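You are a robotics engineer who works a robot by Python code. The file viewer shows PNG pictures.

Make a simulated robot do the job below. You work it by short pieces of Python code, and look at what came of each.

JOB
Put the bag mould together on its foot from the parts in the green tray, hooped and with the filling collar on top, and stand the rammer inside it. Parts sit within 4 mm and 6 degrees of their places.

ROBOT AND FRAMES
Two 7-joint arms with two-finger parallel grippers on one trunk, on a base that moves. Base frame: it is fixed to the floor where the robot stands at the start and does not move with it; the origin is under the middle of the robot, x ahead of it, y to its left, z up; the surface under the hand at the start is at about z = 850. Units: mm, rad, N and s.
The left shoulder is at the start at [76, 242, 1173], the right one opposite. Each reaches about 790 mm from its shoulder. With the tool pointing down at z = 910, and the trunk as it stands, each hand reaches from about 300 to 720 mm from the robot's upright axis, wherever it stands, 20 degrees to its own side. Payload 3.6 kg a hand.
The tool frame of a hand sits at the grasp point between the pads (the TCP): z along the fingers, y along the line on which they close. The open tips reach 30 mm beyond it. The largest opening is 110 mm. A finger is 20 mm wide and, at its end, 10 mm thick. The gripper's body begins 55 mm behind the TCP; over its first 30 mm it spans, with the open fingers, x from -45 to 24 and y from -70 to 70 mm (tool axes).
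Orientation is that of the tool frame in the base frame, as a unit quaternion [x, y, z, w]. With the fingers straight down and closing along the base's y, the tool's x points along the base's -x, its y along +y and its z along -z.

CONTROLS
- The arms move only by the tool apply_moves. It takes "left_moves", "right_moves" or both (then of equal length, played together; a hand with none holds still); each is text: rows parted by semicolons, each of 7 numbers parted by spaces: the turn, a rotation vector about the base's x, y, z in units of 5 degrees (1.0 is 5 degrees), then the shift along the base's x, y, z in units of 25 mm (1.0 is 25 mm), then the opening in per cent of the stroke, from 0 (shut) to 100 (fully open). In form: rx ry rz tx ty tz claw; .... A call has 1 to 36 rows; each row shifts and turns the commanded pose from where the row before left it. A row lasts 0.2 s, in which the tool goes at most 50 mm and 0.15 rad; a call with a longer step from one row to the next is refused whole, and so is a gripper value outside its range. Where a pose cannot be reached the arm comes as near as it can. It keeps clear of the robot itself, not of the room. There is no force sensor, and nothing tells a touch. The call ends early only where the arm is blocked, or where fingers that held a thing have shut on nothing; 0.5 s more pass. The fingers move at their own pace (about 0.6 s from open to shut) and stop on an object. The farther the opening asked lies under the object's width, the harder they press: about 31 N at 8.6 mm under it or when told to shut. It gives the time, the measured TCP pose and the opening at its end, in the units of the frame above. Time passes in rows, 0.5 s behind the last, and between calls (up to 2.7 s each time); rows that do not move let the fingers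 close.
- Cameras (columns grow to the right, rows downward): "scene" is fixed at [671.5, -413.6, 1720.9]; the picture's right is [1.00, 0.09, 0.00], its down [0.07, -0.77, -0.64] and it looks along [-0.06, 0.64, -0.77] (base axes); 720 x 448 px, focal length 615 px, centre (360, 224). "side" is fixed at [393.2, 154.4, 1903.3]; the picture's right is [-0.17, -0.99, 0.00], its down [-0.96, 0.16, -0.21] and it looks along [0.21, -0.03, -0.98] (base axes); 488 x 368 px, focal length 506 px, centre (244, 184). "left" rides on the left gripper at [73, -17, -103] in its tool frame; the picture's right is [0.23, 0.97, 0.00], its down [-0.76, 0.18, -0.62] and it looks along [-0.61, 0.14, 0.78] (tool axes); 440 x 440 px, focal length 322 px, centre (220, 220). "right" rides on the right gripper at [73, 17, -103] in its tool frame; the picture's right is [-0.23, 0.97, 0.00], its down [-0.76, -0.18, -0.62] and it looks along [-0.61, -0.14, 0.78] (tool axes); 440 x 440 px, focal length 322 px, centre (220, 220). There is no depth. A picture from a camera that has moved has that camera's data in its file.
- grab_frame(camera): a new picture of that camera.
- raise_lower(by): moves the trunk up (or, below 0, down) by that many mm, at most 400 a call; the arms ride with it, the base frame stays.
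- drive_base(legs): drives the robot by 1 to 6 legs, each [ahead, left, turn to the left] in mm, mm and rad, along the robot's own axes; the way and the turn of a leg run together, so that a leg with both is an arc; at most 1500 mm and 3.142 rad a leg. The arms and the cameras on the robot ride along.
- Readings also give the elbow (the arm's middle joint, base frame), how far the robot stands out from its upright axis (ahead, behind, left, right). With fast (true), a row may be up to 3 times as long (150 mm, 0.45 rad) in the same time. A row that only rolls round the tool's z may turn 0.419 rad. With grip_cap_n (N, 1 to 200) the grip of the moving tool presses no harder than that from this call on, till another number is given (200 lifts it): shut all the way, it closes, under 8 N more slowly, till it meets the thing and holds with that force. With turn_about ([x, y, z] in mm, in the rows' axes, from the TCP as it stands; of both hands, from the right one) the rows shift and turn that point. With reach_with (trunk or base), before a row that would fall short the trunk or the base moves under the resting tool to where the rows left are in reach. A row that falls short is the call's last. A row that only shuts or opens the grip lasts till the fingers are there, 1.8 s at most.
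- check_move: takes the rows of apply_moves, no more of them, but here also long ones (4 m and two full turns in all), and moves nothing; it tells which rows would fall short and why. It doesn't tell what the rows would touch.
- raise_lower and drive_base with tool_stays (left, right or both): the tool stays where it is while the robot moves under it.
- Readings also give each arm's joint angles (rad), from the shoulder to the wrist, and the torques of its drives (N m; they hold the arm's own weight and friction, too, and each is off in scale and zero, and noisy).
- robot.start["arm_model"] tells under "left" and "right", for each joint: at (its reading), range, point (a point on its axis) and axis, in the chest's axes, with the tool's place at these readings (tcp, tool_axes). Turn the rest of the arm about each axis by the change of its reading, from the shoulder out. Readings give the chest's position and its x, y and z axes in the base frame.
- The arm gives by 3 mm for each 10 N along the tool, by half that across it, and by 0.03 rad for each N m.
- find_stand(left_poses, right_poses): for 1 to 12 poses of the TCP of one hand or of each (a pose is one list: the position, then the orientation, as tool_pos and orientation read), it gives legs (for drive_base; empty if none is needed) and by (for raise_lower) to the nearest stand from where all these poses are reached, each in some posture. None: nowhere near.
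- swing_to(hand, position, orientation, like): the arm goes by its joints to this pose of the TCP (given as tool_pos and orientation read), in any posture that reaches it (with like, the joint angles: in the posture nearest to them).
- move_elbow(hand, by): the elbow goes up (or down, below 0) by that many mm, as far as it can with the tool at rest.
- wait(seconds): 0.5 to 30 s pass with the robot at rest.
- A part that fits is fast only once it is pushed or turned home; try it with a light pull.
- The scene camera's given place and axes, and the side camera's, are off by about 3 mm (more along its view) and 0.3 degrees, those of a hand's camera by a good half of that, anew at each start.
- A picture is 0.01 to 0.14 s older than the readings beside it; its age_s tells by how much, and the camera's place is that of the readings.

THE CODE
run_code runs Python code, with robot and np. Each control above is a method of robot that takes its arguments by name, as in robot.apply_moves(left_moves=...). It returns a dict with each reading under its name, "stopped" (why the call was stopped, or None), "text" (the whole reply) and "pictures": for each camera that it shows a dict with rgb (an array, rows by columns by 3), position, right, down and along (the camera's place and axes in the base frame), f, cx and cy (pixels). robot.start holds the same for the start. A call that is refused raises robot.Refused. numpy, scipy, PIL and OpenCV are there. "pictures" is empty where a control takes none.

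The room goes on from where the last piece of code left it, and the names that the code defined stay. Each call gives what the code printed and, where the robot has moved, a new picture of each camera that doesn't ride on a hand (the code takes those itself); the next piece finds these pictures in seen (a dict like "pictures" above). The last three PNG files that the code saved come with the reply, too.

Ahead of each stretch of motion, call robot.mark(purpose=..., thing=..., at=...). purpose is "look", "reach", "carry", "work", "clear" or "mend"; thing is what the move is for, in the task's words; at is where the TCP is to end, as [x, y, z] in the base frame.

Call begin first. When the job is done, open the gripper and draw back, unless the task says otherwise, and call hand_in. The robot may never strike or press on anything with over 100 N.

Request:
begin()

```text
The code runs in /workdir/runs/start0.
time_s: 0.0
left_tool_pos: [375.1, 338.8, 1185.1]
left_orientation: [-0.002, 1.0, 0.0, 0.0]
left_opening: 110.1
left_joint angles: [0.045, 2.208, 0.447, 2.005, 2.861, -1.873, 1.206]
left_joint torques: [7.37, 7.18, 6.11, -3.66, -0.04, 0.09, 0.0]
left_elbow: [124.9, 485.0, 1364.5]
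right_tool_pos: [444.9, -88.5, 1101.5]
right_orientation: [0.0, 1.0, 0.0, 0.0]
right_opening: 110.3
right_joint angles: [2.185, 0.476, -1.747, 1.815, -1.749, 1.836, -2.431]
right_joint torques: [14.18, 0.08, 6.25, -0.95, 0.05, -0.11, 0.18]
right_elbow: [340.6, -360.9, 1296.8]
trunk travel left (down, up): [-289.0, 474.0]
robot x, y, heading: [-3.2, 3.0, 0.002]
stands out: [504.0, 270.0, 564.0, 422.0]
chest position: [57.4, 0.8, 1175.7]
chest axes: [[0.9874, 0.0, -0.158], [0.0, 1.0, -0.0001], [0.158, 0.0001, 0.9874]]
at 0 s; pictures: scene, side
```

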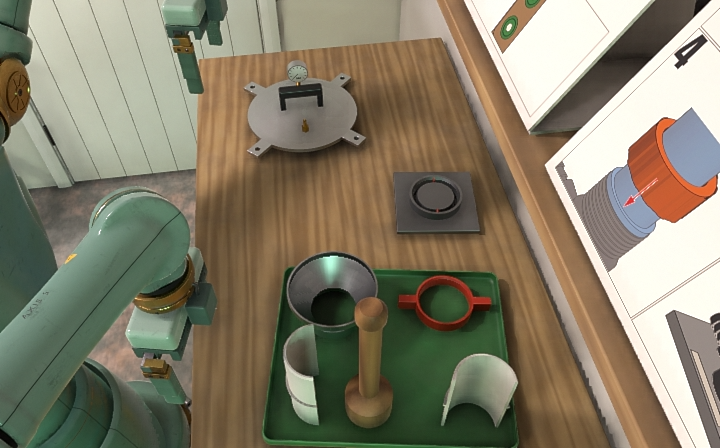

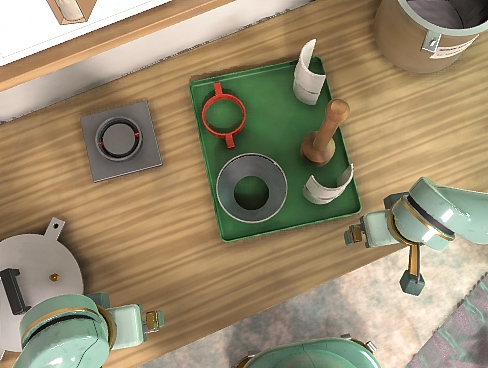

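```python
from PIL import Image
import cv2, os
print(robot.start.keys())
print(robot.start['arm_model'])
P=robot.start['pictures']
for k,v in P.items():
    print(k,{a:b for a,b in v.items() if a!='rgb'})
def save(p,name,box=None,s=3):
    im=Image.fromarray(np.asarray(p['rgb'] if isinstance(p,dict) else p).astype(np.uint8))
    if box: im=im.crop(box)
    im=im.resize((int(im.width*s),int(im.height*s)),Image.BICUBIC); im.save(name)
save(P['scene'],'a.png',None,2)
save(P['side'],'b.png',None,3)
l=robot.grab_frame(camera='left'); r=robot.grab_frame(camera='right')
save(np.hstack([l['pictures']['left']['rgb'],r['pictures']['right']['rgb']]),'c.png',None,2)
print(l['text'])
```

```text
dict_keys(['stopped', 'text', 'time_s', 'left_tool_pos', 'left_orientation', 'left_opening', 'left_joint angles', 'left_joint torques', 'left_elbow', 'right_tool_pos', 'right_orientation', 'right_opening', 'right_joint angles', 'right_joint torques', 'right_elbow', 'trunk travel left (down, up)', 'robot x, y, heading', 'stands out', 'chest position', 'chest axes', 'pictures', 'arm_model'])
{'left': {'at': [0.04608, 2.20749, 0.44715, 2.00521, 2.8599, -1.87239, 1.20672], 'range': [[-1.15192, 2.96706], [-0.40143, 2.56563], [-2.56563, 2.56563], [0.03491, 2.51327], [-2.86234, 2.86234], [-2.86234, 2.86234], [-3.00197, 3.00197]], 'point': [[19.4, 173.6, 0.2], [19.4, 241.6, 0.2], [16.8, 316.8, 55.8], [36.5, 484.9, 196.9], [121.7, 450.4, 226.9], [281.1, 338.4, 247.1], [289.8, 338.4, 192.8]], 'axis': [[0.0, -1.0, -0.0001], [0.9989, 0.0, 0.0466], [0.0277, -0.804, -0.594], [0.4657, 0.5361, -0.704], [-0.814, 0.5716, -0.1032], [-0.8781, -0.3095, 0.3649], [-0.1592, -0.0005, 0.9873]], 'slides': [False, False, False, False, False, False, False], 'tcp': [311.3, 338.5, 59.5], 'tool_axes': [[-0.9873, -0.0012, -0.1592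], [-0.0012, 1.0, 0.0003], [0.1592, 0.0005, -0.9873]]}, 'right': {'at': [2.18463, 0.47682, -1.74725, 1.81444, -1.74882, 1.83556, -2.43072], 'range': [[-1.15192, 2.96706], [-0.40143, 2.56563], [-2.56563, 2.56563], [0.03491, 2.51327], [-2.86234, 2.86234], [-2.86234, 2.86234], [-3.00197, 3.00197]], 'point': [[19.4, -173.8, 0.2], [19.4, -241.8, 0.2], [87.3, -284.8, 48.1], [259.6, -359.5, 163.4], [309.4, -278.0, 177.8], [364.5, -90.0, 175.8], [373.2, -90.0, 121.5]], 'axis': [[0.0, -1.0, -0.0001], [0.5764, 0.0001, -0.8171], [0.726, -0.459, 0.5121], [-0.5017, 0.1558, 0.8509], [0.2814, 0.9595, -0.0098], [-0.4795, 0.6559, -0.583], [0.1574, -0.0001, -0.9875]], 'slides': [False, False, False, False, False, False, False], 'tcp': [394.4, -90.1, -11.8], 'tool_axes': [[-0.9875, -0.0004, -0.1574], [-0.0004, 1.0, -0.0002], [0.1574, -0.0001, -0.9875]]}}
scene {'position': array([ 671.5, -413.6, 1720.9]), 'right': array([0.9961, 0.0881, 0.    ]), 'down': array([ 0.0679, -0.767 , -0.638 ]), 'along': array([-0.0562,  0.6356, -0.77  ]), 'f': 615.4, 'cx': 360.0, 'cy': 224.0, 'age_s': 0.114}
right {'position': array([ 373.7,  -75.1, 1205.6]), 'right': array([ 2.263e-01,  9.740e-01, -7.000e-04]), 'down': array([ 0.7629, -0.1768,  0.6219]), 'along': array([ 0.6056, -0.1413, -0.7831]), 'f': 321.5, 'cx': 220.0, 'cy': 220.0, 'age_s': 0.123}
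left {'position': array([ 302.5,  321.1, 1288.6]), 'right': array([-0.2298,  0.9733, -0.0011]), 'down': array([0.7606, 0.1803, 0.6236]), 'along': array([ 0.6071,  0.1425, -0.7818]), 'f': 321.5, 'cx': 220.0, 'cy': 220.0, 'age_s': 0.116}
side {'position': array([ 393.2,  154.4, 1903.3]), 'right': array([-0.1676, -0.9859,  0.    ]), 'down': array([-0.9643,  0.1639, -0.2081]), 'along': array([ 0.2051, -0.0349, -0.9781]), 'f': 505.5, 'cx': 244.0, 'cy': 184.0, 'age_s': 0.13}
taken
at 0 s; pictures: a.png, b.png, c.png
```

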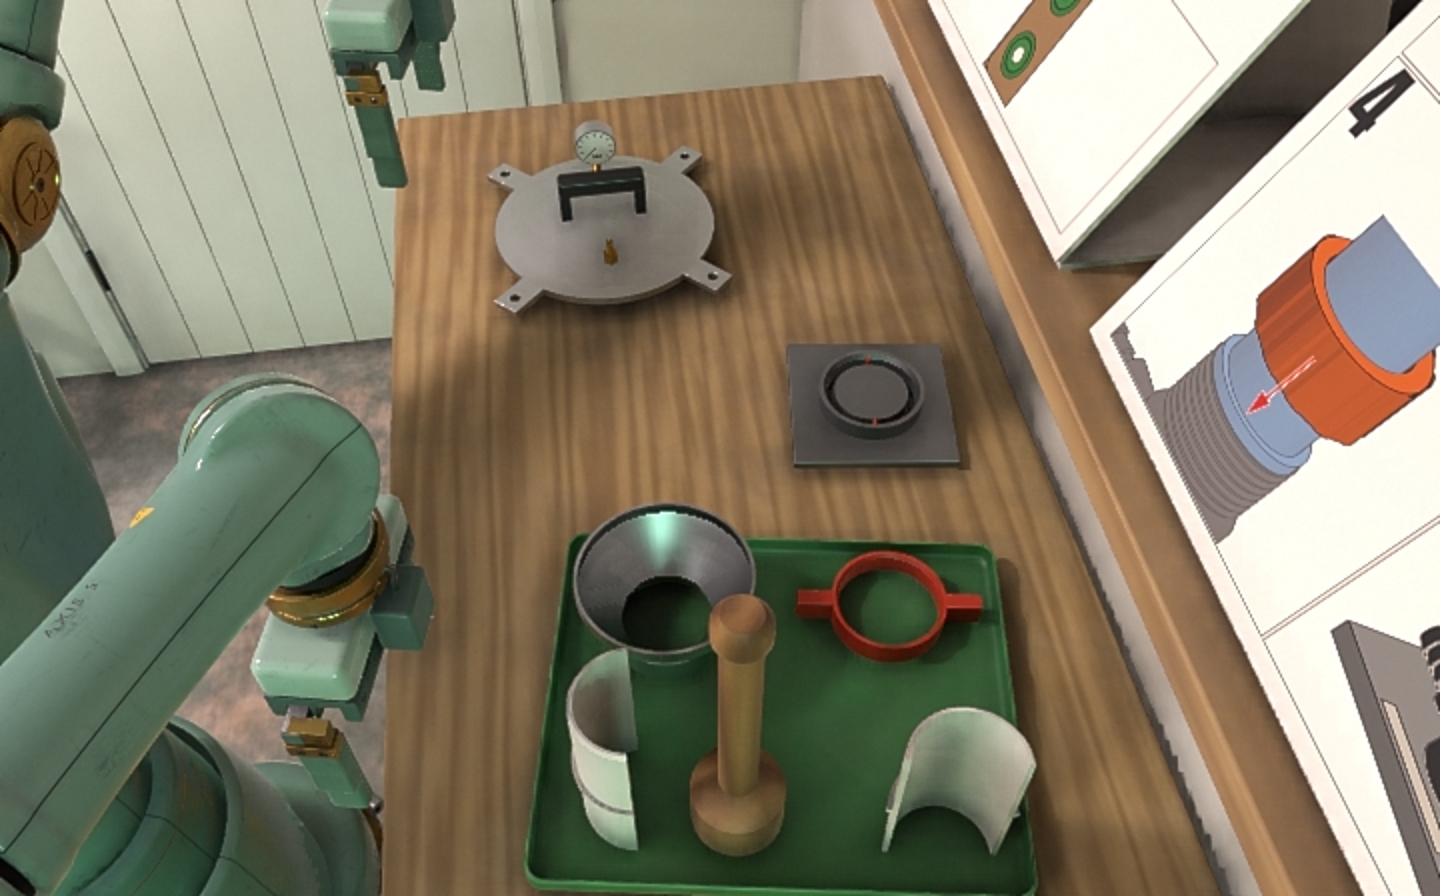

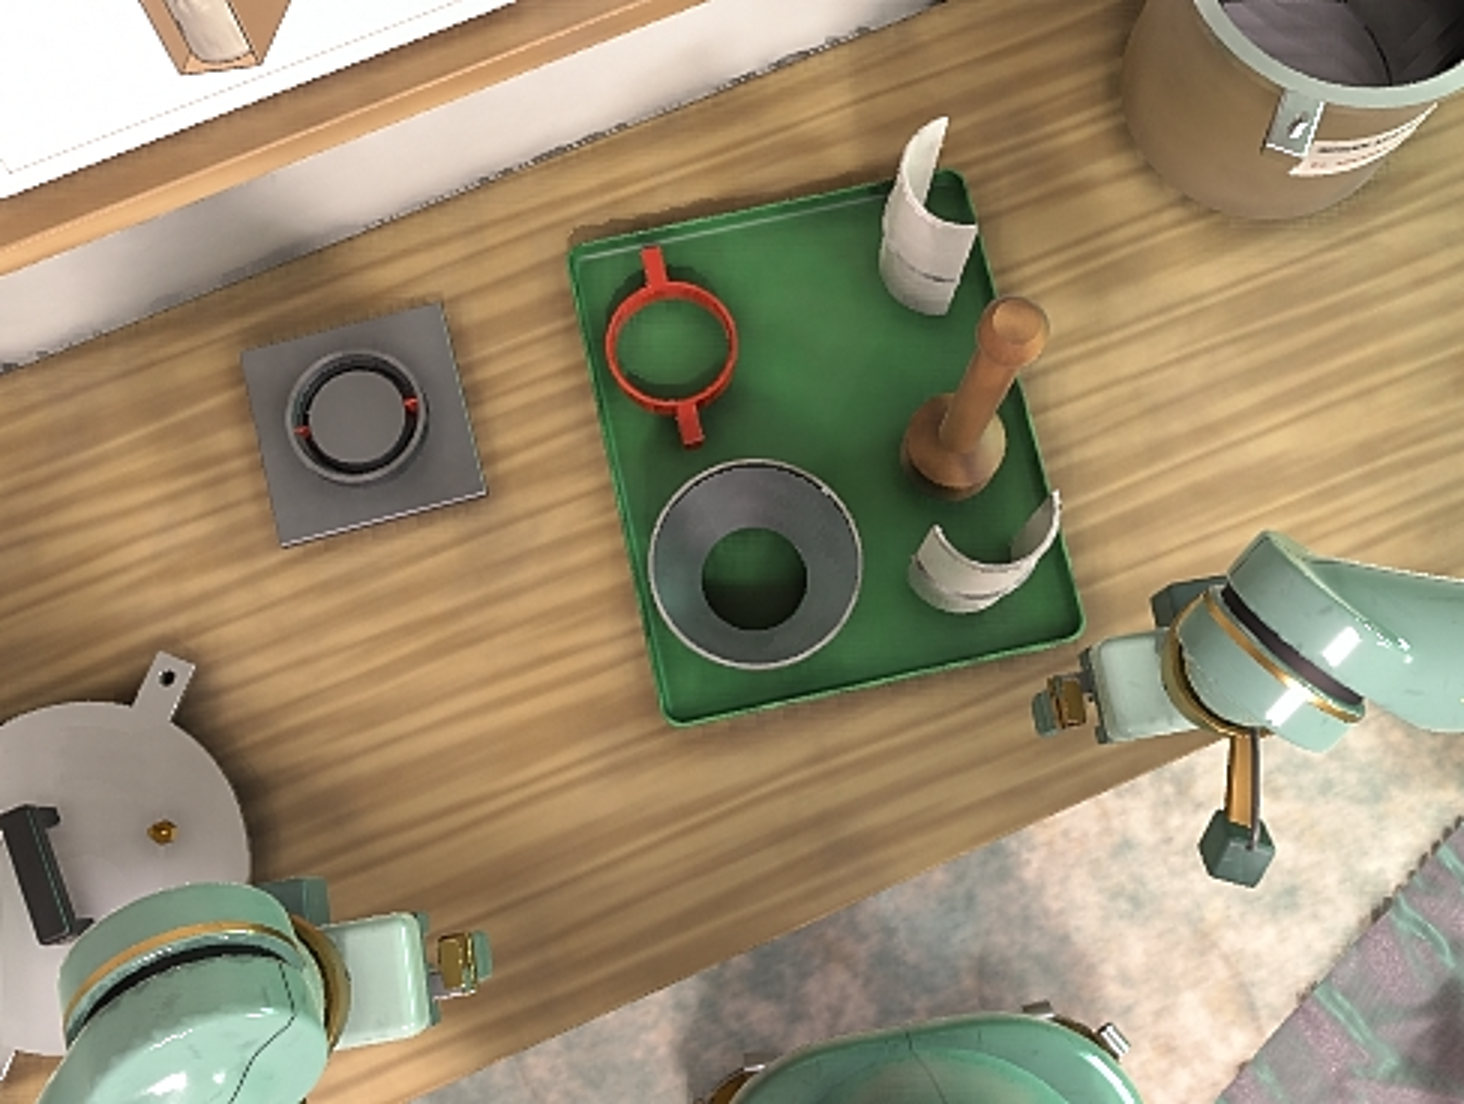

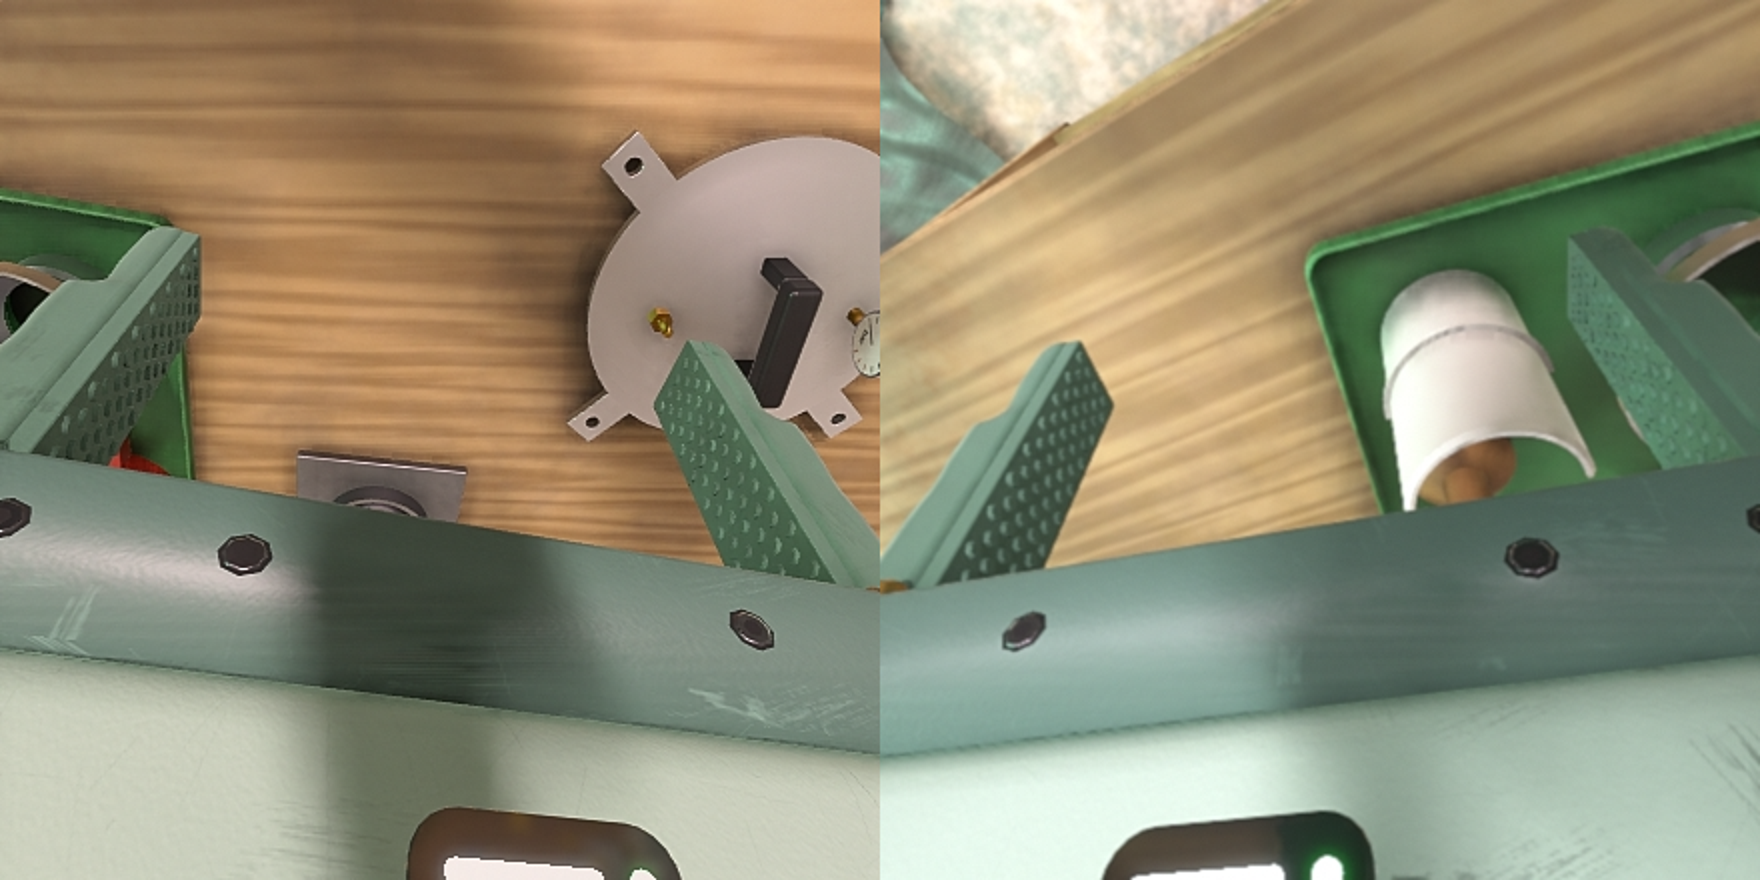

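```python
def grab(cam,n=1):
    ps=[robot.grab_frame(camera=cam)['pictures'][cam] for _ in range(n)]
    p=dict(ps[0]); p['rgb']=np.mean([q['rgb'].astype(float) for q in ps],0)
    return p
a=grab('scene');b=grab('scene');print(np.abs(a['rgb']-b['rgb']).mean())
S0=grab('scene',8);D0=grab('side',8);R0=grab('right',4);L0=grab('left',4)
def crop(p,box,s,grid=10,gamma=1.0):
    rgb=np.asarray(p['rgb'] if isinstance(p,dict) else p).astype(float)
    rgb=255*(rgb/255)**gamma
    im=Image.fromarray(rgb.clip(0,255).astype(np.uint8)).crop(box)
    im=im.resize((int(im.width*s),int(im.height*s)),Image.BICUBIC)
    return np.array(im)
def sv(a,name): Image.fromarray(a).save(name)
sv(np.hstack([crop(S0,(385,160,490,245),8,gamma=.7),crop(D0,(70,98,175,183),8,gamma=.7)]),'a.png')
sv(crop(S0,(255,240,535,448),5),'b.png')
sv(crop(D0,(180,30,370,250),6),'c.png')
```

```text
0.8708157655423281
at 0 s; pictures: a.png, b.png, c.png
```

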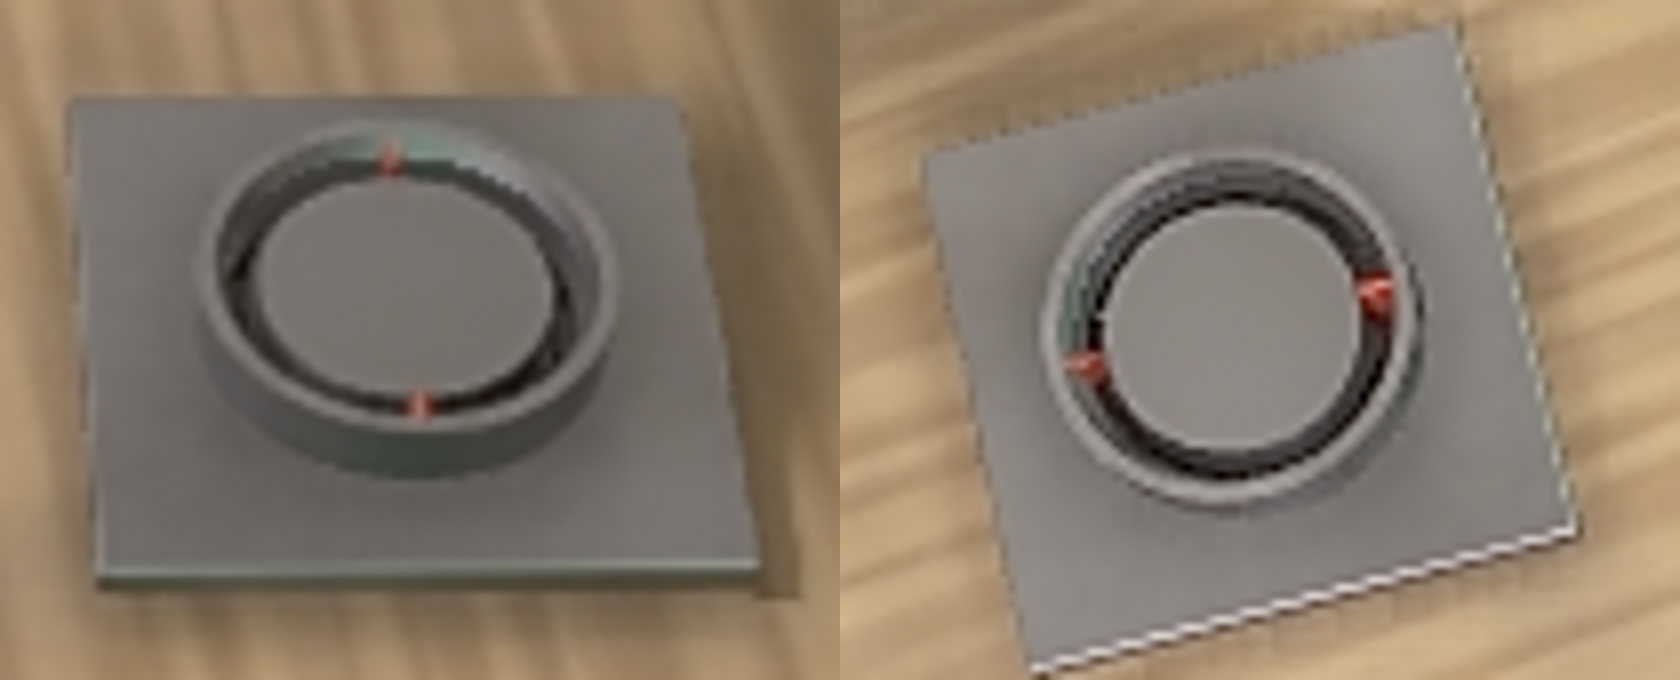

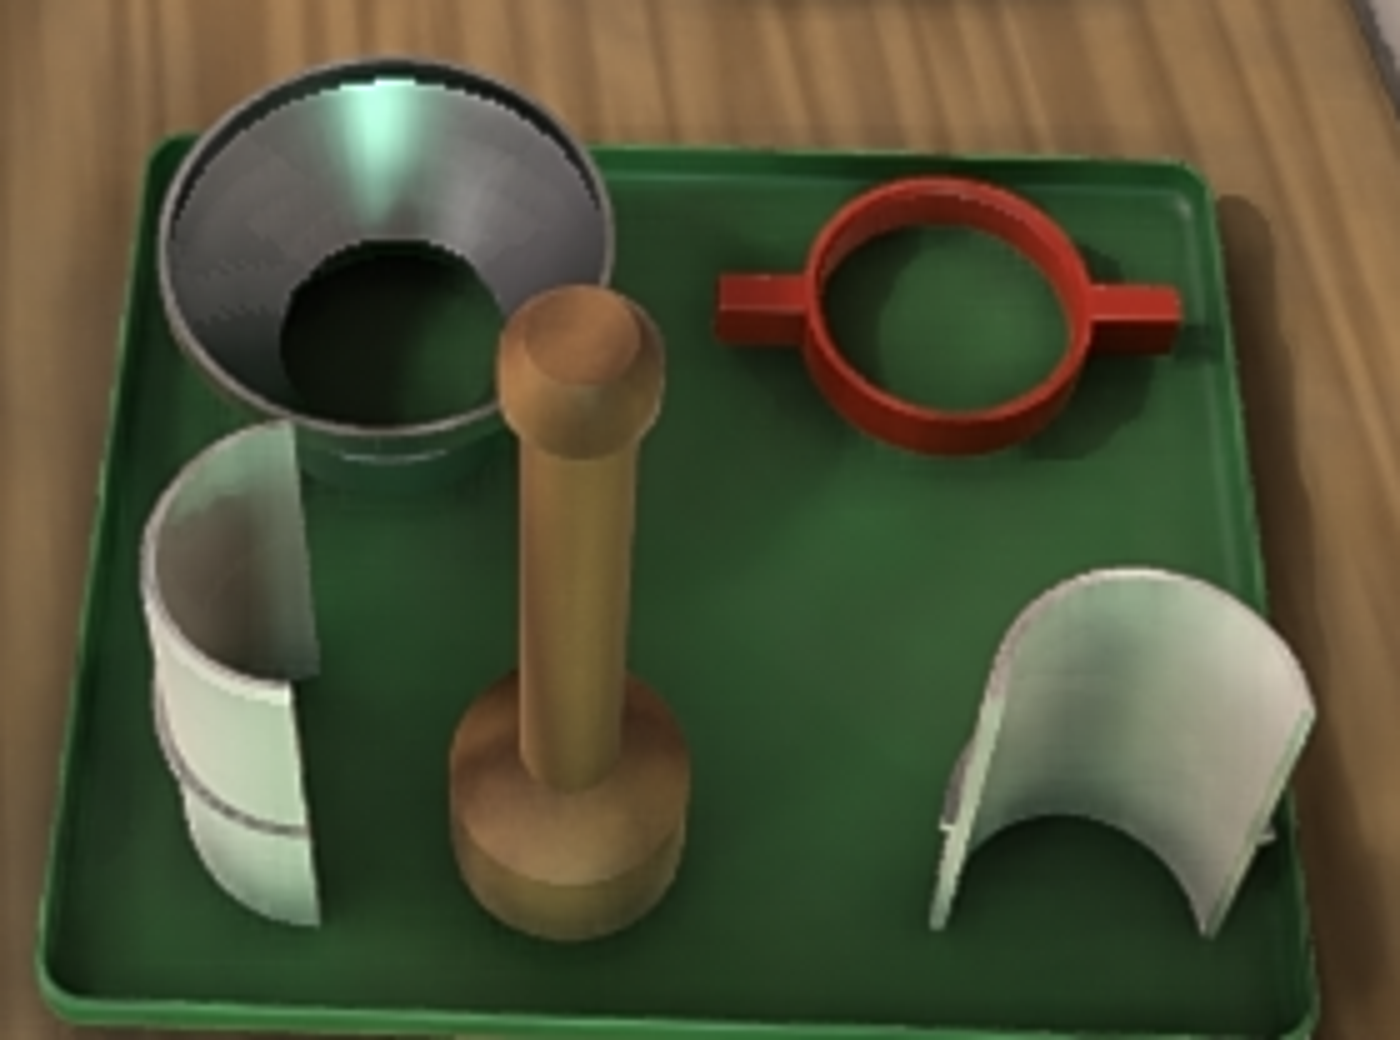

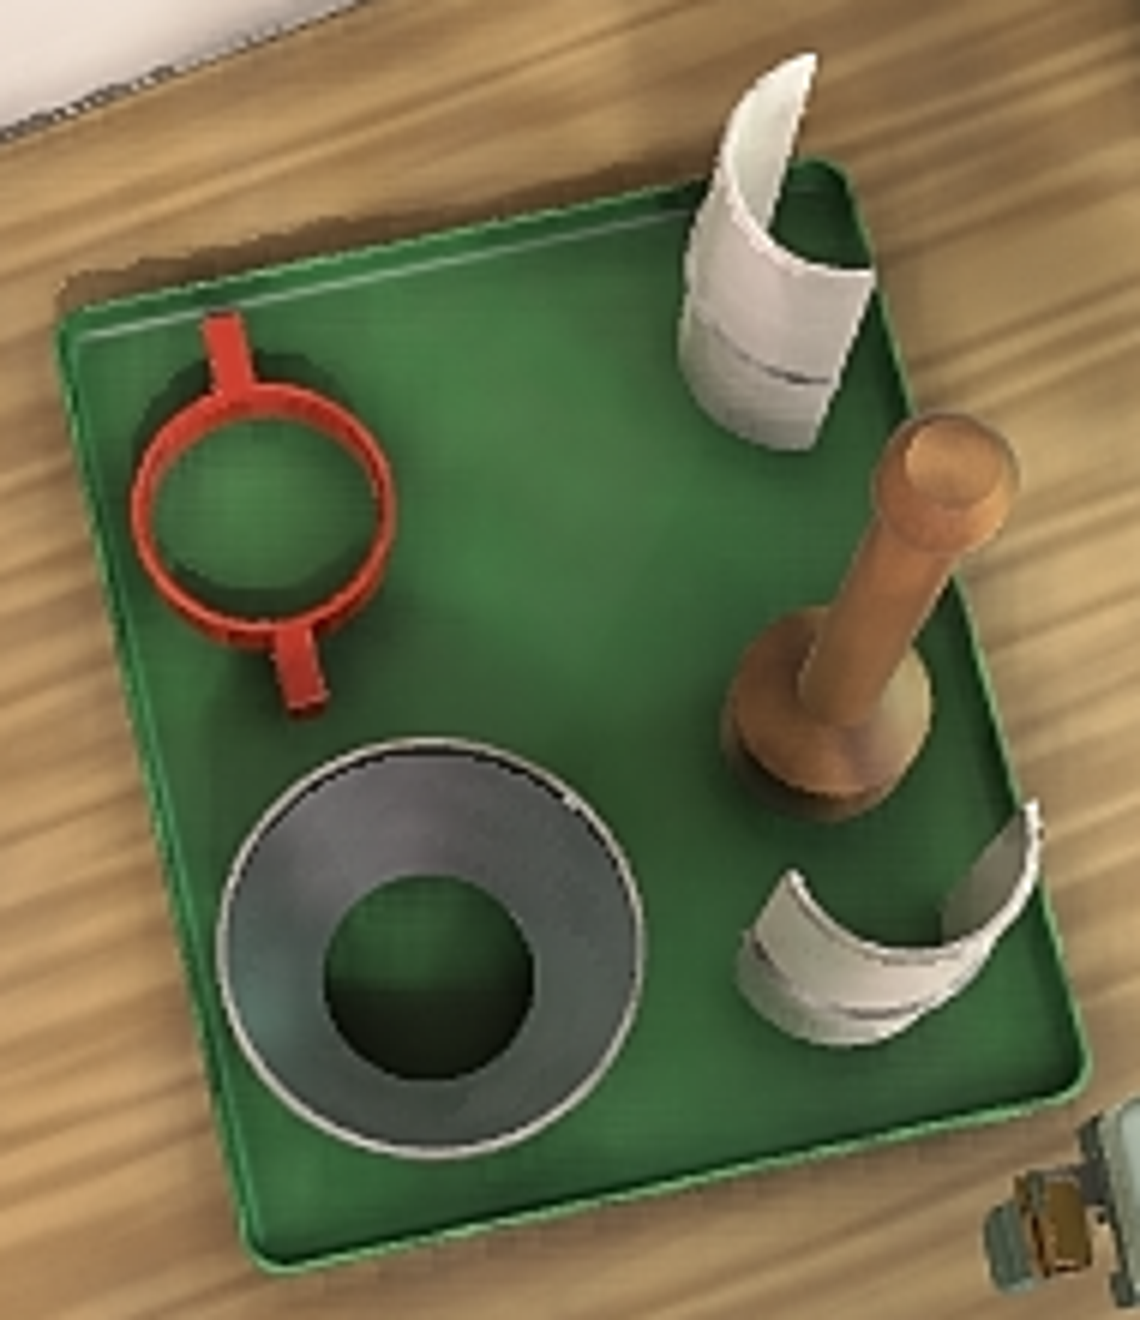

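```python
np.set_printoptions(precision=2,suppress=True,linewidth=160)
def ray(p,u,v):
    d=np.array(p['along'])+np.array(p['right'])*(u-p['cx'])/p['f']+np.array(p['down'])*(v-p['cy'])/p['f']
    return np.array(p['position'],float),d/np.linalg.norm(d)
def proj(p,X):
    d=np.atleast_2d(X)-p['position']; z=d@p['along']
    return np.stack([p['cx']+p['f']*(d@p['right'])/z,p['cy']+p['f']*(d@p['down'])/z],-1)
def onz(p,u,v,z):
    o,d=ray(p,u,v); return o+d*(z-o[2])/d[2]
def tri(*obs):
    A=np.zeros((3,3));b=np.zeros(3)
    for p,(u,v) in obs:
        o,d=ray(p,u,v);M=np.eye(3)-np.outer(d,d);A+=M;b+=M@o
    X=np.linalg.solve(A,b)
    return X,[np.round(proj(p,X)[0]-uv,2) for p,uv in obs]
fs=lambda x,y:(385+x/8,160+y/8); fd=lambda x,y:(70+(x-840)/8,98+y/8)
ts=lambda x,y:(255+x/5,240+y/5); td=lambda x,y:(180+x/6,30+y/6)
for n,a,b in [('foot c1',fs(70,98),fd(1030,668)),('c2',fs(680,97),fd(922,157)),('c3',fs(760,568),fd(1455,22)),('c4',fs(98,571),fd(1578,524)),
 ('key+y',fs(390,157),fd(1085,364)),('key-y',fs(420,402),fd(1376,290)),('disc',fs(405,287),fd(1232,328)),('rim',fs(408,275),fd(1230,326)),
 ('A top +y',ts(292,422),td(793,873)),('A top -y',ts(290,690),td(1033,803)),
 ('B top -x',ts(992,706),td(868,270)),('B top +x',ts(1310,712),td(812,57)),('B bot -x',ts(936,929),td(812,447)),
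 ('ram top',ts(582,335),td(952,459)),('hoop top',ts(950,298),td(263,505)),('ear-x',ts(720,293),td(307,703)),('ear+x',ts(1179,303),td(221,316)),
 ('collar top',ts(387,245),td(431,948)),('collar throat',ts(393,333),td(429,978)),
 ('tray c',ts(160,142),td(255,1262)),('tray c',ts(1205,168),td(62,322))]:
    print(n,*tri((S0,a),(D0,b)))
```

```text
foot c1 [665.21 425.37 870.12] [array([ 1.27, -0.6 ]), array([0.67, 1.12])]
c2 [811.41 439.82 868.54] [array([ 0.87, -0.46]), array([0.43, 0.78])]
c3 [825.38 293.51 868.97] [array([ 0.96, -0.48]), array([0.42, 0.79])]
c4 [679.4  278.86 870.57] [array([ 1.48, -0.67]), array([0.7 , 1.19])]
key+y [740.89 399.15 883.59] [array([ 1.07, -0.53]), array([0.53, 0.94])]
key-y [747.97 321.28 885.55] [array([ 0.91, -0.44]), array([0.42, 0.76])]
disc [745.08 360.53 880.94] [array([ 1.12, -0.55]), array([0.54, 0.96])]
rim [744.92 360.42 884.8 ] [array([ 0.85, -0.42]), array([0.41, 0.74])]
A top +y [ 574.41   -2.65 1008.92] [array([ 0.9 , -0.37]), array([0.41, 0.59])]
A top -y [ 583.96  -78.66 1009.06] [array([ 0.65, -0.29]), array([0.29, 0.39])]
B top -x [ 760.69  -65.19 1006.97] [array([ 2.61, -1.13]), array([0.92, 1.64])]
B top +x [ 837.3   -61.26 1007.78] [array([ 1.09, -0.48]), array([0.35, 0.7 ])]
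B bot -x [759.25 -65.96 861.97] [array([ 0.59, -0.28]), array([0.23, 0.37])]
ram top [ 653.47  -45.58 1132.2 ] [array([ 1.54, -0.65]), array([0.62, 0.99])]
hoop top [761.95 134.16 883.07] [array([ 1.16, -0.53]), array([0.47, 0.85])]
ear-x [688.18 130.59 881.28] [array([ 1.07, -0.48]), array([0.46, 0.78])]
ear+x [834.67 137.78 884.38] [array([ 1.04, -0.49]), array([0.4 , 0.77])]
collar top [584.73 105.37 932.89] [array([ 0.99, -0.41]), array([0.46, 0.7 ])]
collar throat [584.72 105.38 882.38] [array([ 0.84, -0.36]), array([0.39, 0.6 ])]
tray c [498.22 179.17 874.05] [array([ 1.67, -0.63]), array([0.82, 1.22])]
tray c [845.71 194.95 878.75] [array([ 0.32, -0.17]), array([0.13, 0.25])]
at 0 s; pictures: none, as the robot has not moved
```

```python
def tiles(items,h=12,s=12,cols=5,gamma=.8):
    out=[]
    for p,(u,v) in items:
        u0,v0=int(round(u))-h,int(round(v))-h
        a=crop(p,(u0,v0,u0+2*h,v0+2*h),s,gamma=gamma).copy()
        x,y=int((u-u0)*s),int((v-v0)*s)
        cv2.drawMarker(a,(x,y),(255,0,255),cv2.MARKER_CROSS,9,1)
        cv2.putText(a,f"{len(out)}: {u:.1f},{v:.1f}",(3,14),0,.5,(255,255,0),1)
        a[:,-1]=255;a[-1]=255
        out.append(a)
    while len(out)%cols: out.append(np.zeros_like(out[0]))
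    return np.vstack([np.hstack(out[i:i+cols]) for i in range(0,len(out),cols)])
it=[(L0,(316.5,83)),(S0,(257,148.6)),(L0,(296,211)),(S0,(356,137.6)),(D0,(56,226)),
(L0,(419,209)),(S0,(342.5,78)),(L0,(149,228)),(L0,(233.5,236)),(S0,(252,87)),
(R0,(264,253.5)),(R0,(356,237)),(S0,ts(292,422)),(S0,ts(290,690)),(D0,td(793,873)),
(D0,td(1033,803)),(S0,fs(70,98)),(S0,fs(98,571)),(D0,fd(1030,668)),(D0,fd(1578,524))]
sv(tiles(it),'a.png')
from scipy.spatial.transform import Rotation as Ro
st=robot.start
def pose(r,h): return np.array(r[h+'_tool_pos'],float),Ro.from_quat(r[h+'_orientation'])
def overlay(p,box,s,curves,gamma=.8,pts=False):
    a=crop(p,box,s,gamma=gamma).copy()
    cols=[(255,0,255),(0,255,255),(255,255,0),(0,255,0),(80,80,255),(255,128,0)]
    for i,c in enumerate(curves):
        uv=(proj(p,c)-box[:2])*s-0.5
        if pts:
            for q in uv: cv2.circle(a,tuple(np.round(q*16).astype(int)),20,cols[i%6],-1,cv2.LINE_AA,4)
        else: cv2.polylines(a,[np.round(uv*16).astype(np.int32)],False,cols[i%6],1,cv2.LINE_AA,4)
    return a
def tips(r,h):
    t,R=pose(r,h);o=r[h+'_opening']/2
    return [t+R.apply([[-10,s*o,30],[10,s*o,30],[10,s*(o+10),30],[-10,s*(o+10),30],[-10,s*o,30],[-10,s*o,0]]) for s in (1,-1)]
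sv(np.hstack([overlay(S0,(140,350,210,420),10,tips(st,'right')),overlay(S0,(160,30,230,100),10,tips(st,'left'))]),'b.png')
sv(np.hstack([overlay(D0,(330,205,390,265),10,tips(st,'right')),overlay(D0,(120,290,180,350),10,tips(st,'left'))]),'c.png')
for uv in [(199.5,60),(191.5,440),(441,38),(606,440)]: print(onz(S0,*uv,852))
```

```text
[187.67 769.63 852.  ]
[ 404.78 -114.39  852.  ]
[753.38 909.72 852.  ]
[991.3  -62.51 852.  ]
at 0 s; pictures: a.png, b.png, c.png
```

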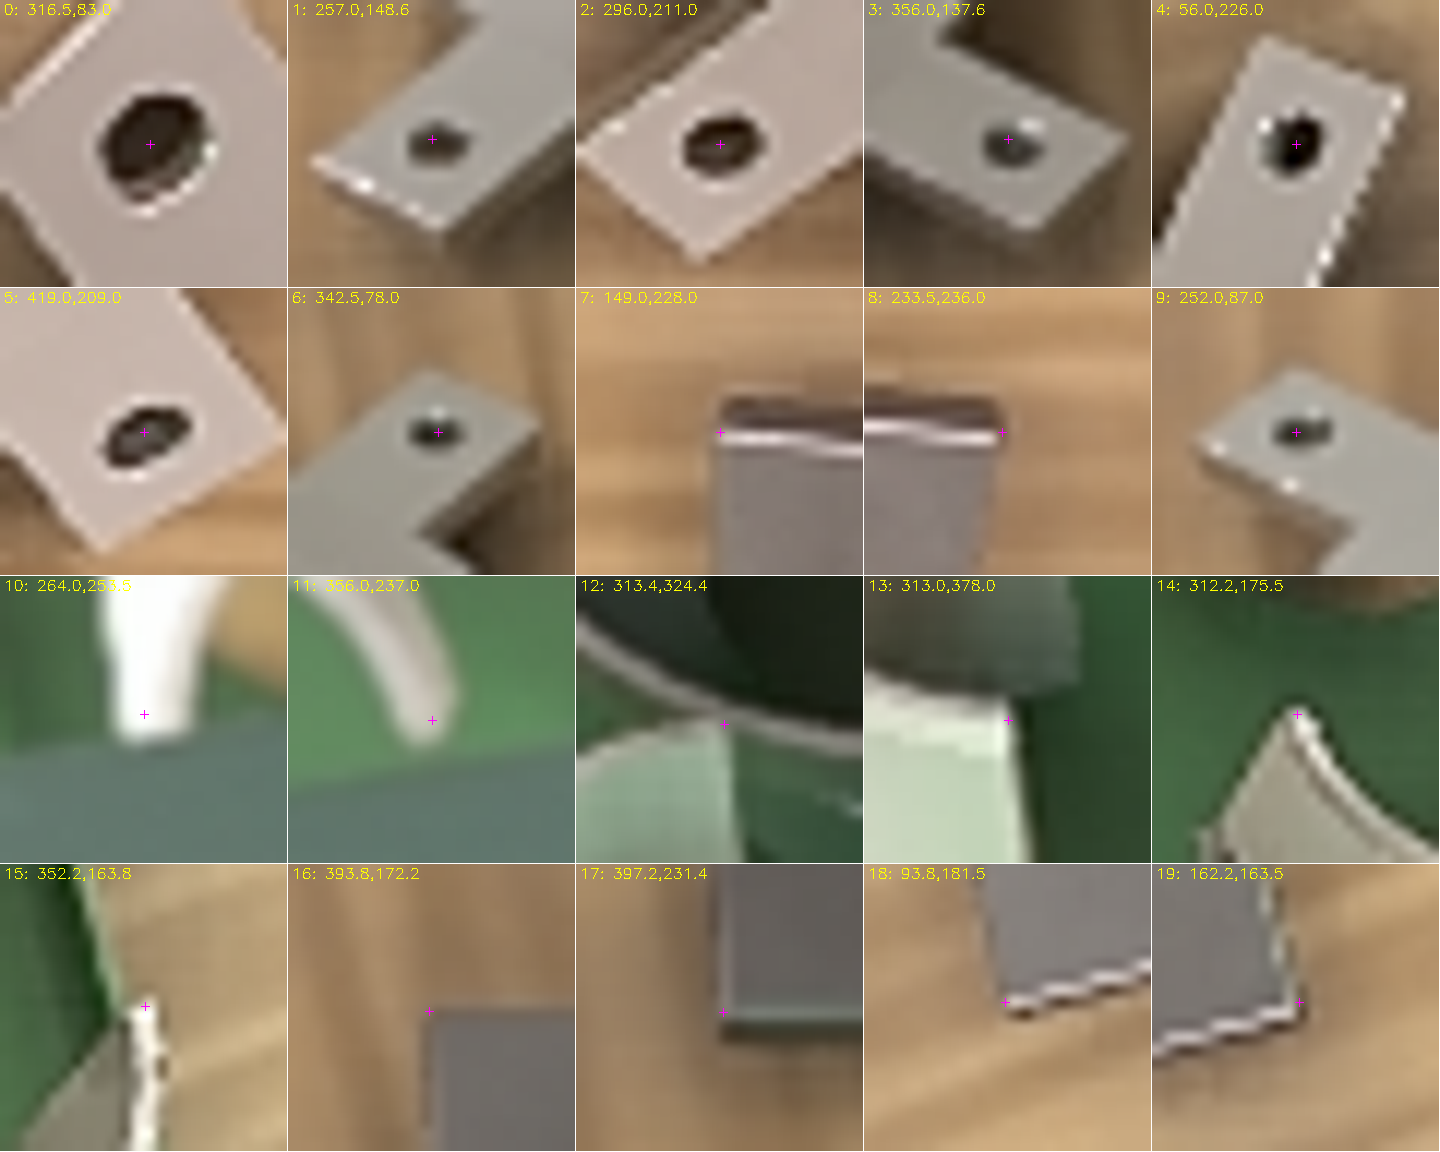

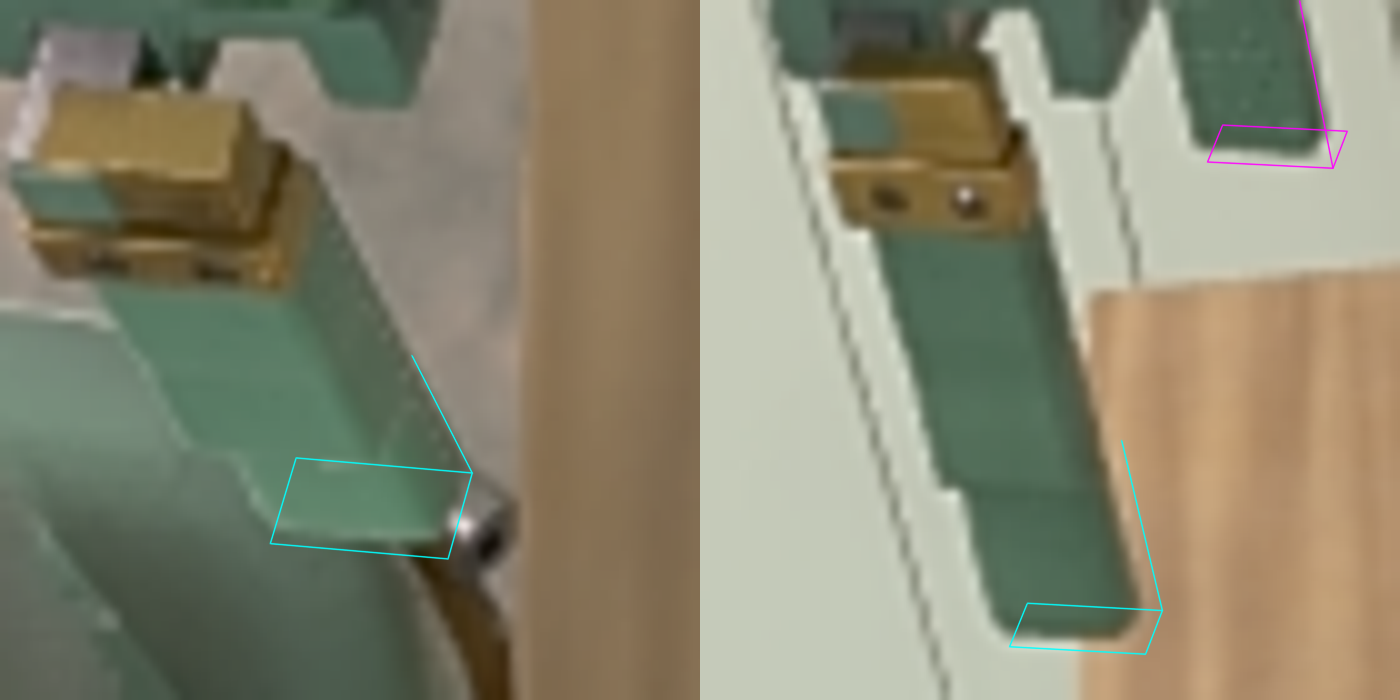

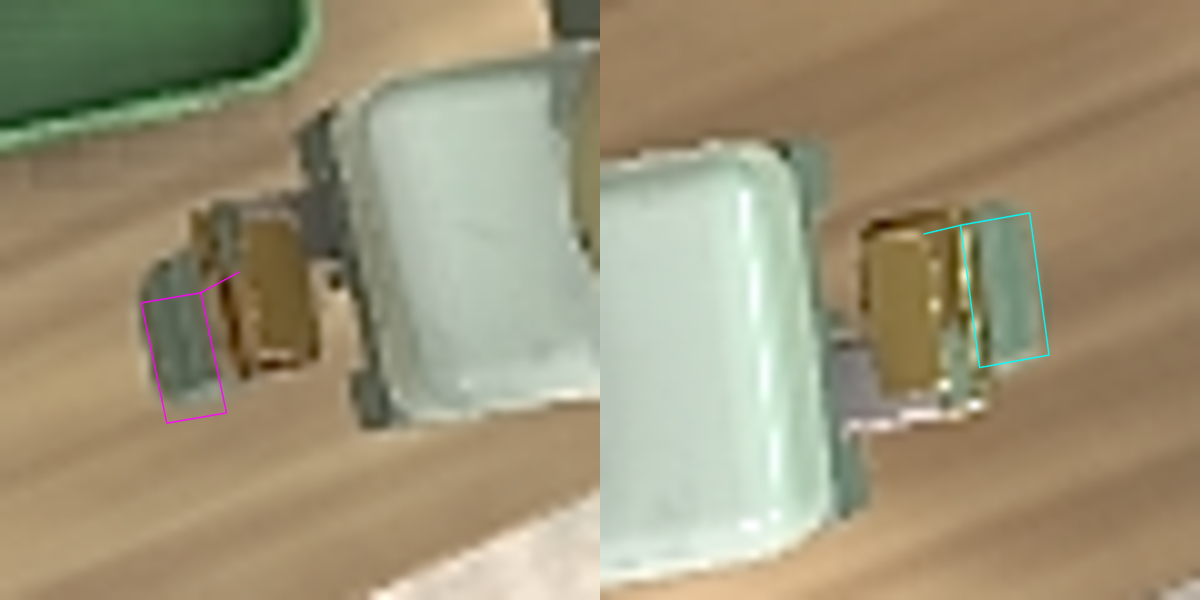

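```python
from scipy.optimize import least_squares
for p,n in ((S0,'scene'),(D0,'side'),(L0,'left'),(R0,'right')): p['name']=n
_g=grab
def grab(cam,n=3):
    ps=[robot.grab_frame(camera=cam)['pictures'][cam] for _ in range(n)]
    p=dict(ps[0]); p['rgb']=np.mean([q['rgb'].astype(float) for q in ps],0); p['name']=cam
    return p
CAMS=['scene','side','left','right']
CAL={c:np.zeros(6) for c in CAMS}
def cor(p,c=None):
    if c is None: c=CAL[p['name']]
    M=np.stack([p['right'],p['down'],p['along']],1)
    U,_,Vt=np.linalg.svd(M);M=U@Vt
    q=dict(p); q['position']=np.array(p['position'])+M@c[:3]
    M=M@Ro.from_rotvec(np.radians(c[3:])).as_matrix()
    q['right'],q['down'],q['along']=M.T
    return q
PRI={'scene':np.array([3,3,5,.3,.3,.3]),'side':np.array([3,3,5,.3,.3,.3]),'left':np.array([1.6,1.6,2.5,.17,.17,.17]),'right':np.array([1.6,1.6,2.5,.17,.17,.17])}
OBS={'h1':[(L0,(316.8,83.3)),(S0,(257.4,149.1))],
'h2':[(L0,(296.2,211.2)),(S0,(356.4,138.1)),(D0,(55.8,226))],
'h3':[(L0,(419.3,209.5)),(S0,(342.3,78.0))],
'c4':[(L0,(148.8,228)),(S0,(397,231.8)),(D0,(162.3,164.4))],
'c1':[(L0,(233.4,236.2)),(S0,(393.4,172.1)),(D0,(93.6,182.3))],
'c2':[(S0,fs(680,97)),(D0,fd(922,157))],'c3':[(S0,fs(760,568)),(D0,fd(1455,22))],
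'k1':[(S0,fs(390,157)),(D0,fd(1085,364))],'k2':[(S0,fs(420,402)),(D0,fd(1376,290))],
'disc':[(S0,fs(405,287)),(D0,fd(1232,328))],
'A+':[(R0,(355.2,239)),(S0,(313.4,323.9)),(D0,(312.2,175))],
'A-':[(R0,(264.8,255.8)),(S0,(313.2,377.6)),(D0,(352,163.2))],
'B+':[(S0,ts(1310,712)),(D0,td(812,57))],
'hoop':[(S0,ts(950,298)),(D0,td(263,505))],'col':[(S0,ts(387,245)),(D0,td(431,948))],'thr':[(S0,ts(393,333)),(D0,td(429,978))],
'ram':[(S0,ts(582,335)),(D0,td(952,459))]}
def tp(r,h,x): t,R=pose(r,h); return t+R.apply(x)
KN=[]
for p,h,x,d in [(S0,'right',[0,-65,30],(-0.5,-1.2)),(S0,'left',[0,-65,30],(-1.7,-1.3)),(S0,'left',[0,55,30],(-1.3,-1.4)),(D0,'right',[0,65,30],(-.2,-2.3)),(D0,'left',[0,-65,30],(-.3,-.7))]:
    X=tp(st,h,x);KN.append((p,X,proj(p,X)[0]+d))
names=list(OBS)
def res(x):
    C={c:x[6*i:6*i+6] for i,c in enumerate(CAMS)};X=dict(zip(names,x[24:].reshape(-1,3)))
    r=[C[c]/PRI[c] for c in CAMS]
    for n in names:
        for p,uv in OBS[n]: r.append((proj(cor(p,C[p['name']]),X[n])[0]-uv)/.35)
    for p,Y,uv in KN: r.append((proj(cor(p,C[p['name']]),Y)[0]-uv)/.8)
    r.append(np.array([X['h1'][2]-X['h2'][2],X['h3'][2]-X['h2'][2],X['A+'][2]-X['A-'][2],X['A+'][2]-X['B+'][2]]+[X['c1'][2]-X[c][2] for c in('c2','c3','c4')])/.3)
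    return np.concatenate(r)
x0=np.concatenate([np.zeros(24)]+[tri(*OBS[n])[0] for n in names])
s=least_squares(res,x0);print(s.cost,len(s.fun)-len(x0))
for i,c in enumerate(CAMS): CAL[c]=s.x[6*i:6*i+6].copy();print(c,CAL[c])
cov=np.linalg.inv(s.jac.T@s.jac);sd=np.sqrt(np.diag(cov))
for n,X,e in zip(names,s.x[24:].reshape(-1,3),sd[24:].reshape(-1,3)): print(n,X,e)
```

```text
43.85370973605246 44
scene [-1.89  1.01 -1.04 -0.09  0.23  0.12]
side [-0.14  2.06  0.55 -0.04  0.06  0.15]
left [-0.95  0.42  0.79 -0.02 -0.16  0.18]
right [ 2.49  1.15 -0.21 -0.18  0.09 -0.47]
h1 [390.86 464.82 865.75] [1.06 1.69 2.2 ]
h2 [586.03 513.99 865.74] [1.18 1.89 2.19]
h3 [536.82 708.73 865.73] [1.32 2.77 2.22]
c4 [679.87 280.28 861.79] [1.13 1.29 1.91]
c1 [665.77 428.12 861.79] [1.18 1.59 1.91]
c2 [813.99 440.96 861.77] [1.54 1.82 1.93]
c3 [827.64 294.01 861.8 ] [1.5  1.49 1.92]
k1 [742.9  400.48 876.56] [1.35 1.78 2.34]
k2 [749.75 322.07 878.77] [1.31 1.56 2.22]
disc [746.96 361.6  873.97] [1.33 1.67 2.29]
A+ [ 575.32   -2.76 1004.53] [0.75 0.8  1.34]
A- [ 582.63  -79.23 1003.85] [0.78 0.76 1.35]
B+ [ 837.59  -63.38 1004.38] [1.31 1.01 1.37]
hoop [763.05 133.78 876.53] [1.27 1.22 2.11]
col [584.64 105.43 926.97] [0.86 0.98 1.77]
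thr [584.73 105.47 876.02] [0.92 1.05 1.99]
ram [ 652.87  -46.46 1127.95] [0.82 0.84 1.41]
at 0 s; pictures: none, as the robot has not moved
```

```python
def circ(c,r,z,a0=0,a1=360,n=60):
    a=np.radians(np.linspace(a0,a1,n)); return np.stack([c[0]+r*np.cos(a),c[1]+r*np.sin(a),np.full(n,z*1.)],1)
RI,RO_,H,HA=36.5,40.5,150,87.5
def shell(c,yaw,z0):
    a0,a1=yaw-HA,yaw+HA
    return [np.vstack([circ(c,RI,z0+H,a0,a1),circ(c,RI,z0,a1,a0),circ(c,RI,z0+H,a0,a0,1)]),
            np.vstack([circ(c,RO_,z0+H-5,a0,a1),circ(c,RO_,z0,a1,a0),circ(c,RO_,z0+H-5,a0,a0,1)]),circ(c,RO_+3,z0+70,a0,a1)]
S,D,R_,L_=cor(S0),cor(D0),cor(R0),cor(L0)
cA=[580.5,-40.8];cB=[799,-67]
cur=shell(cA,185.6,854)+shell(cB,93,854)
sv(np.hstack([overlay(S,(275,315,335,435),8,cur),overlay(S,(432,315,527,435),8,cur)]),'a.png')
sv(np.hstack([overlay(D,(295,145,365,220),10,cur),overlay(D,(275,32,345,107),10,cur)]),'b.png')
sv(overlay(R_,(235,125,375,265),8,cur[:3]),'c.png')
```

```text
at 0 s; pictures: a.png, b.png, c.png
```

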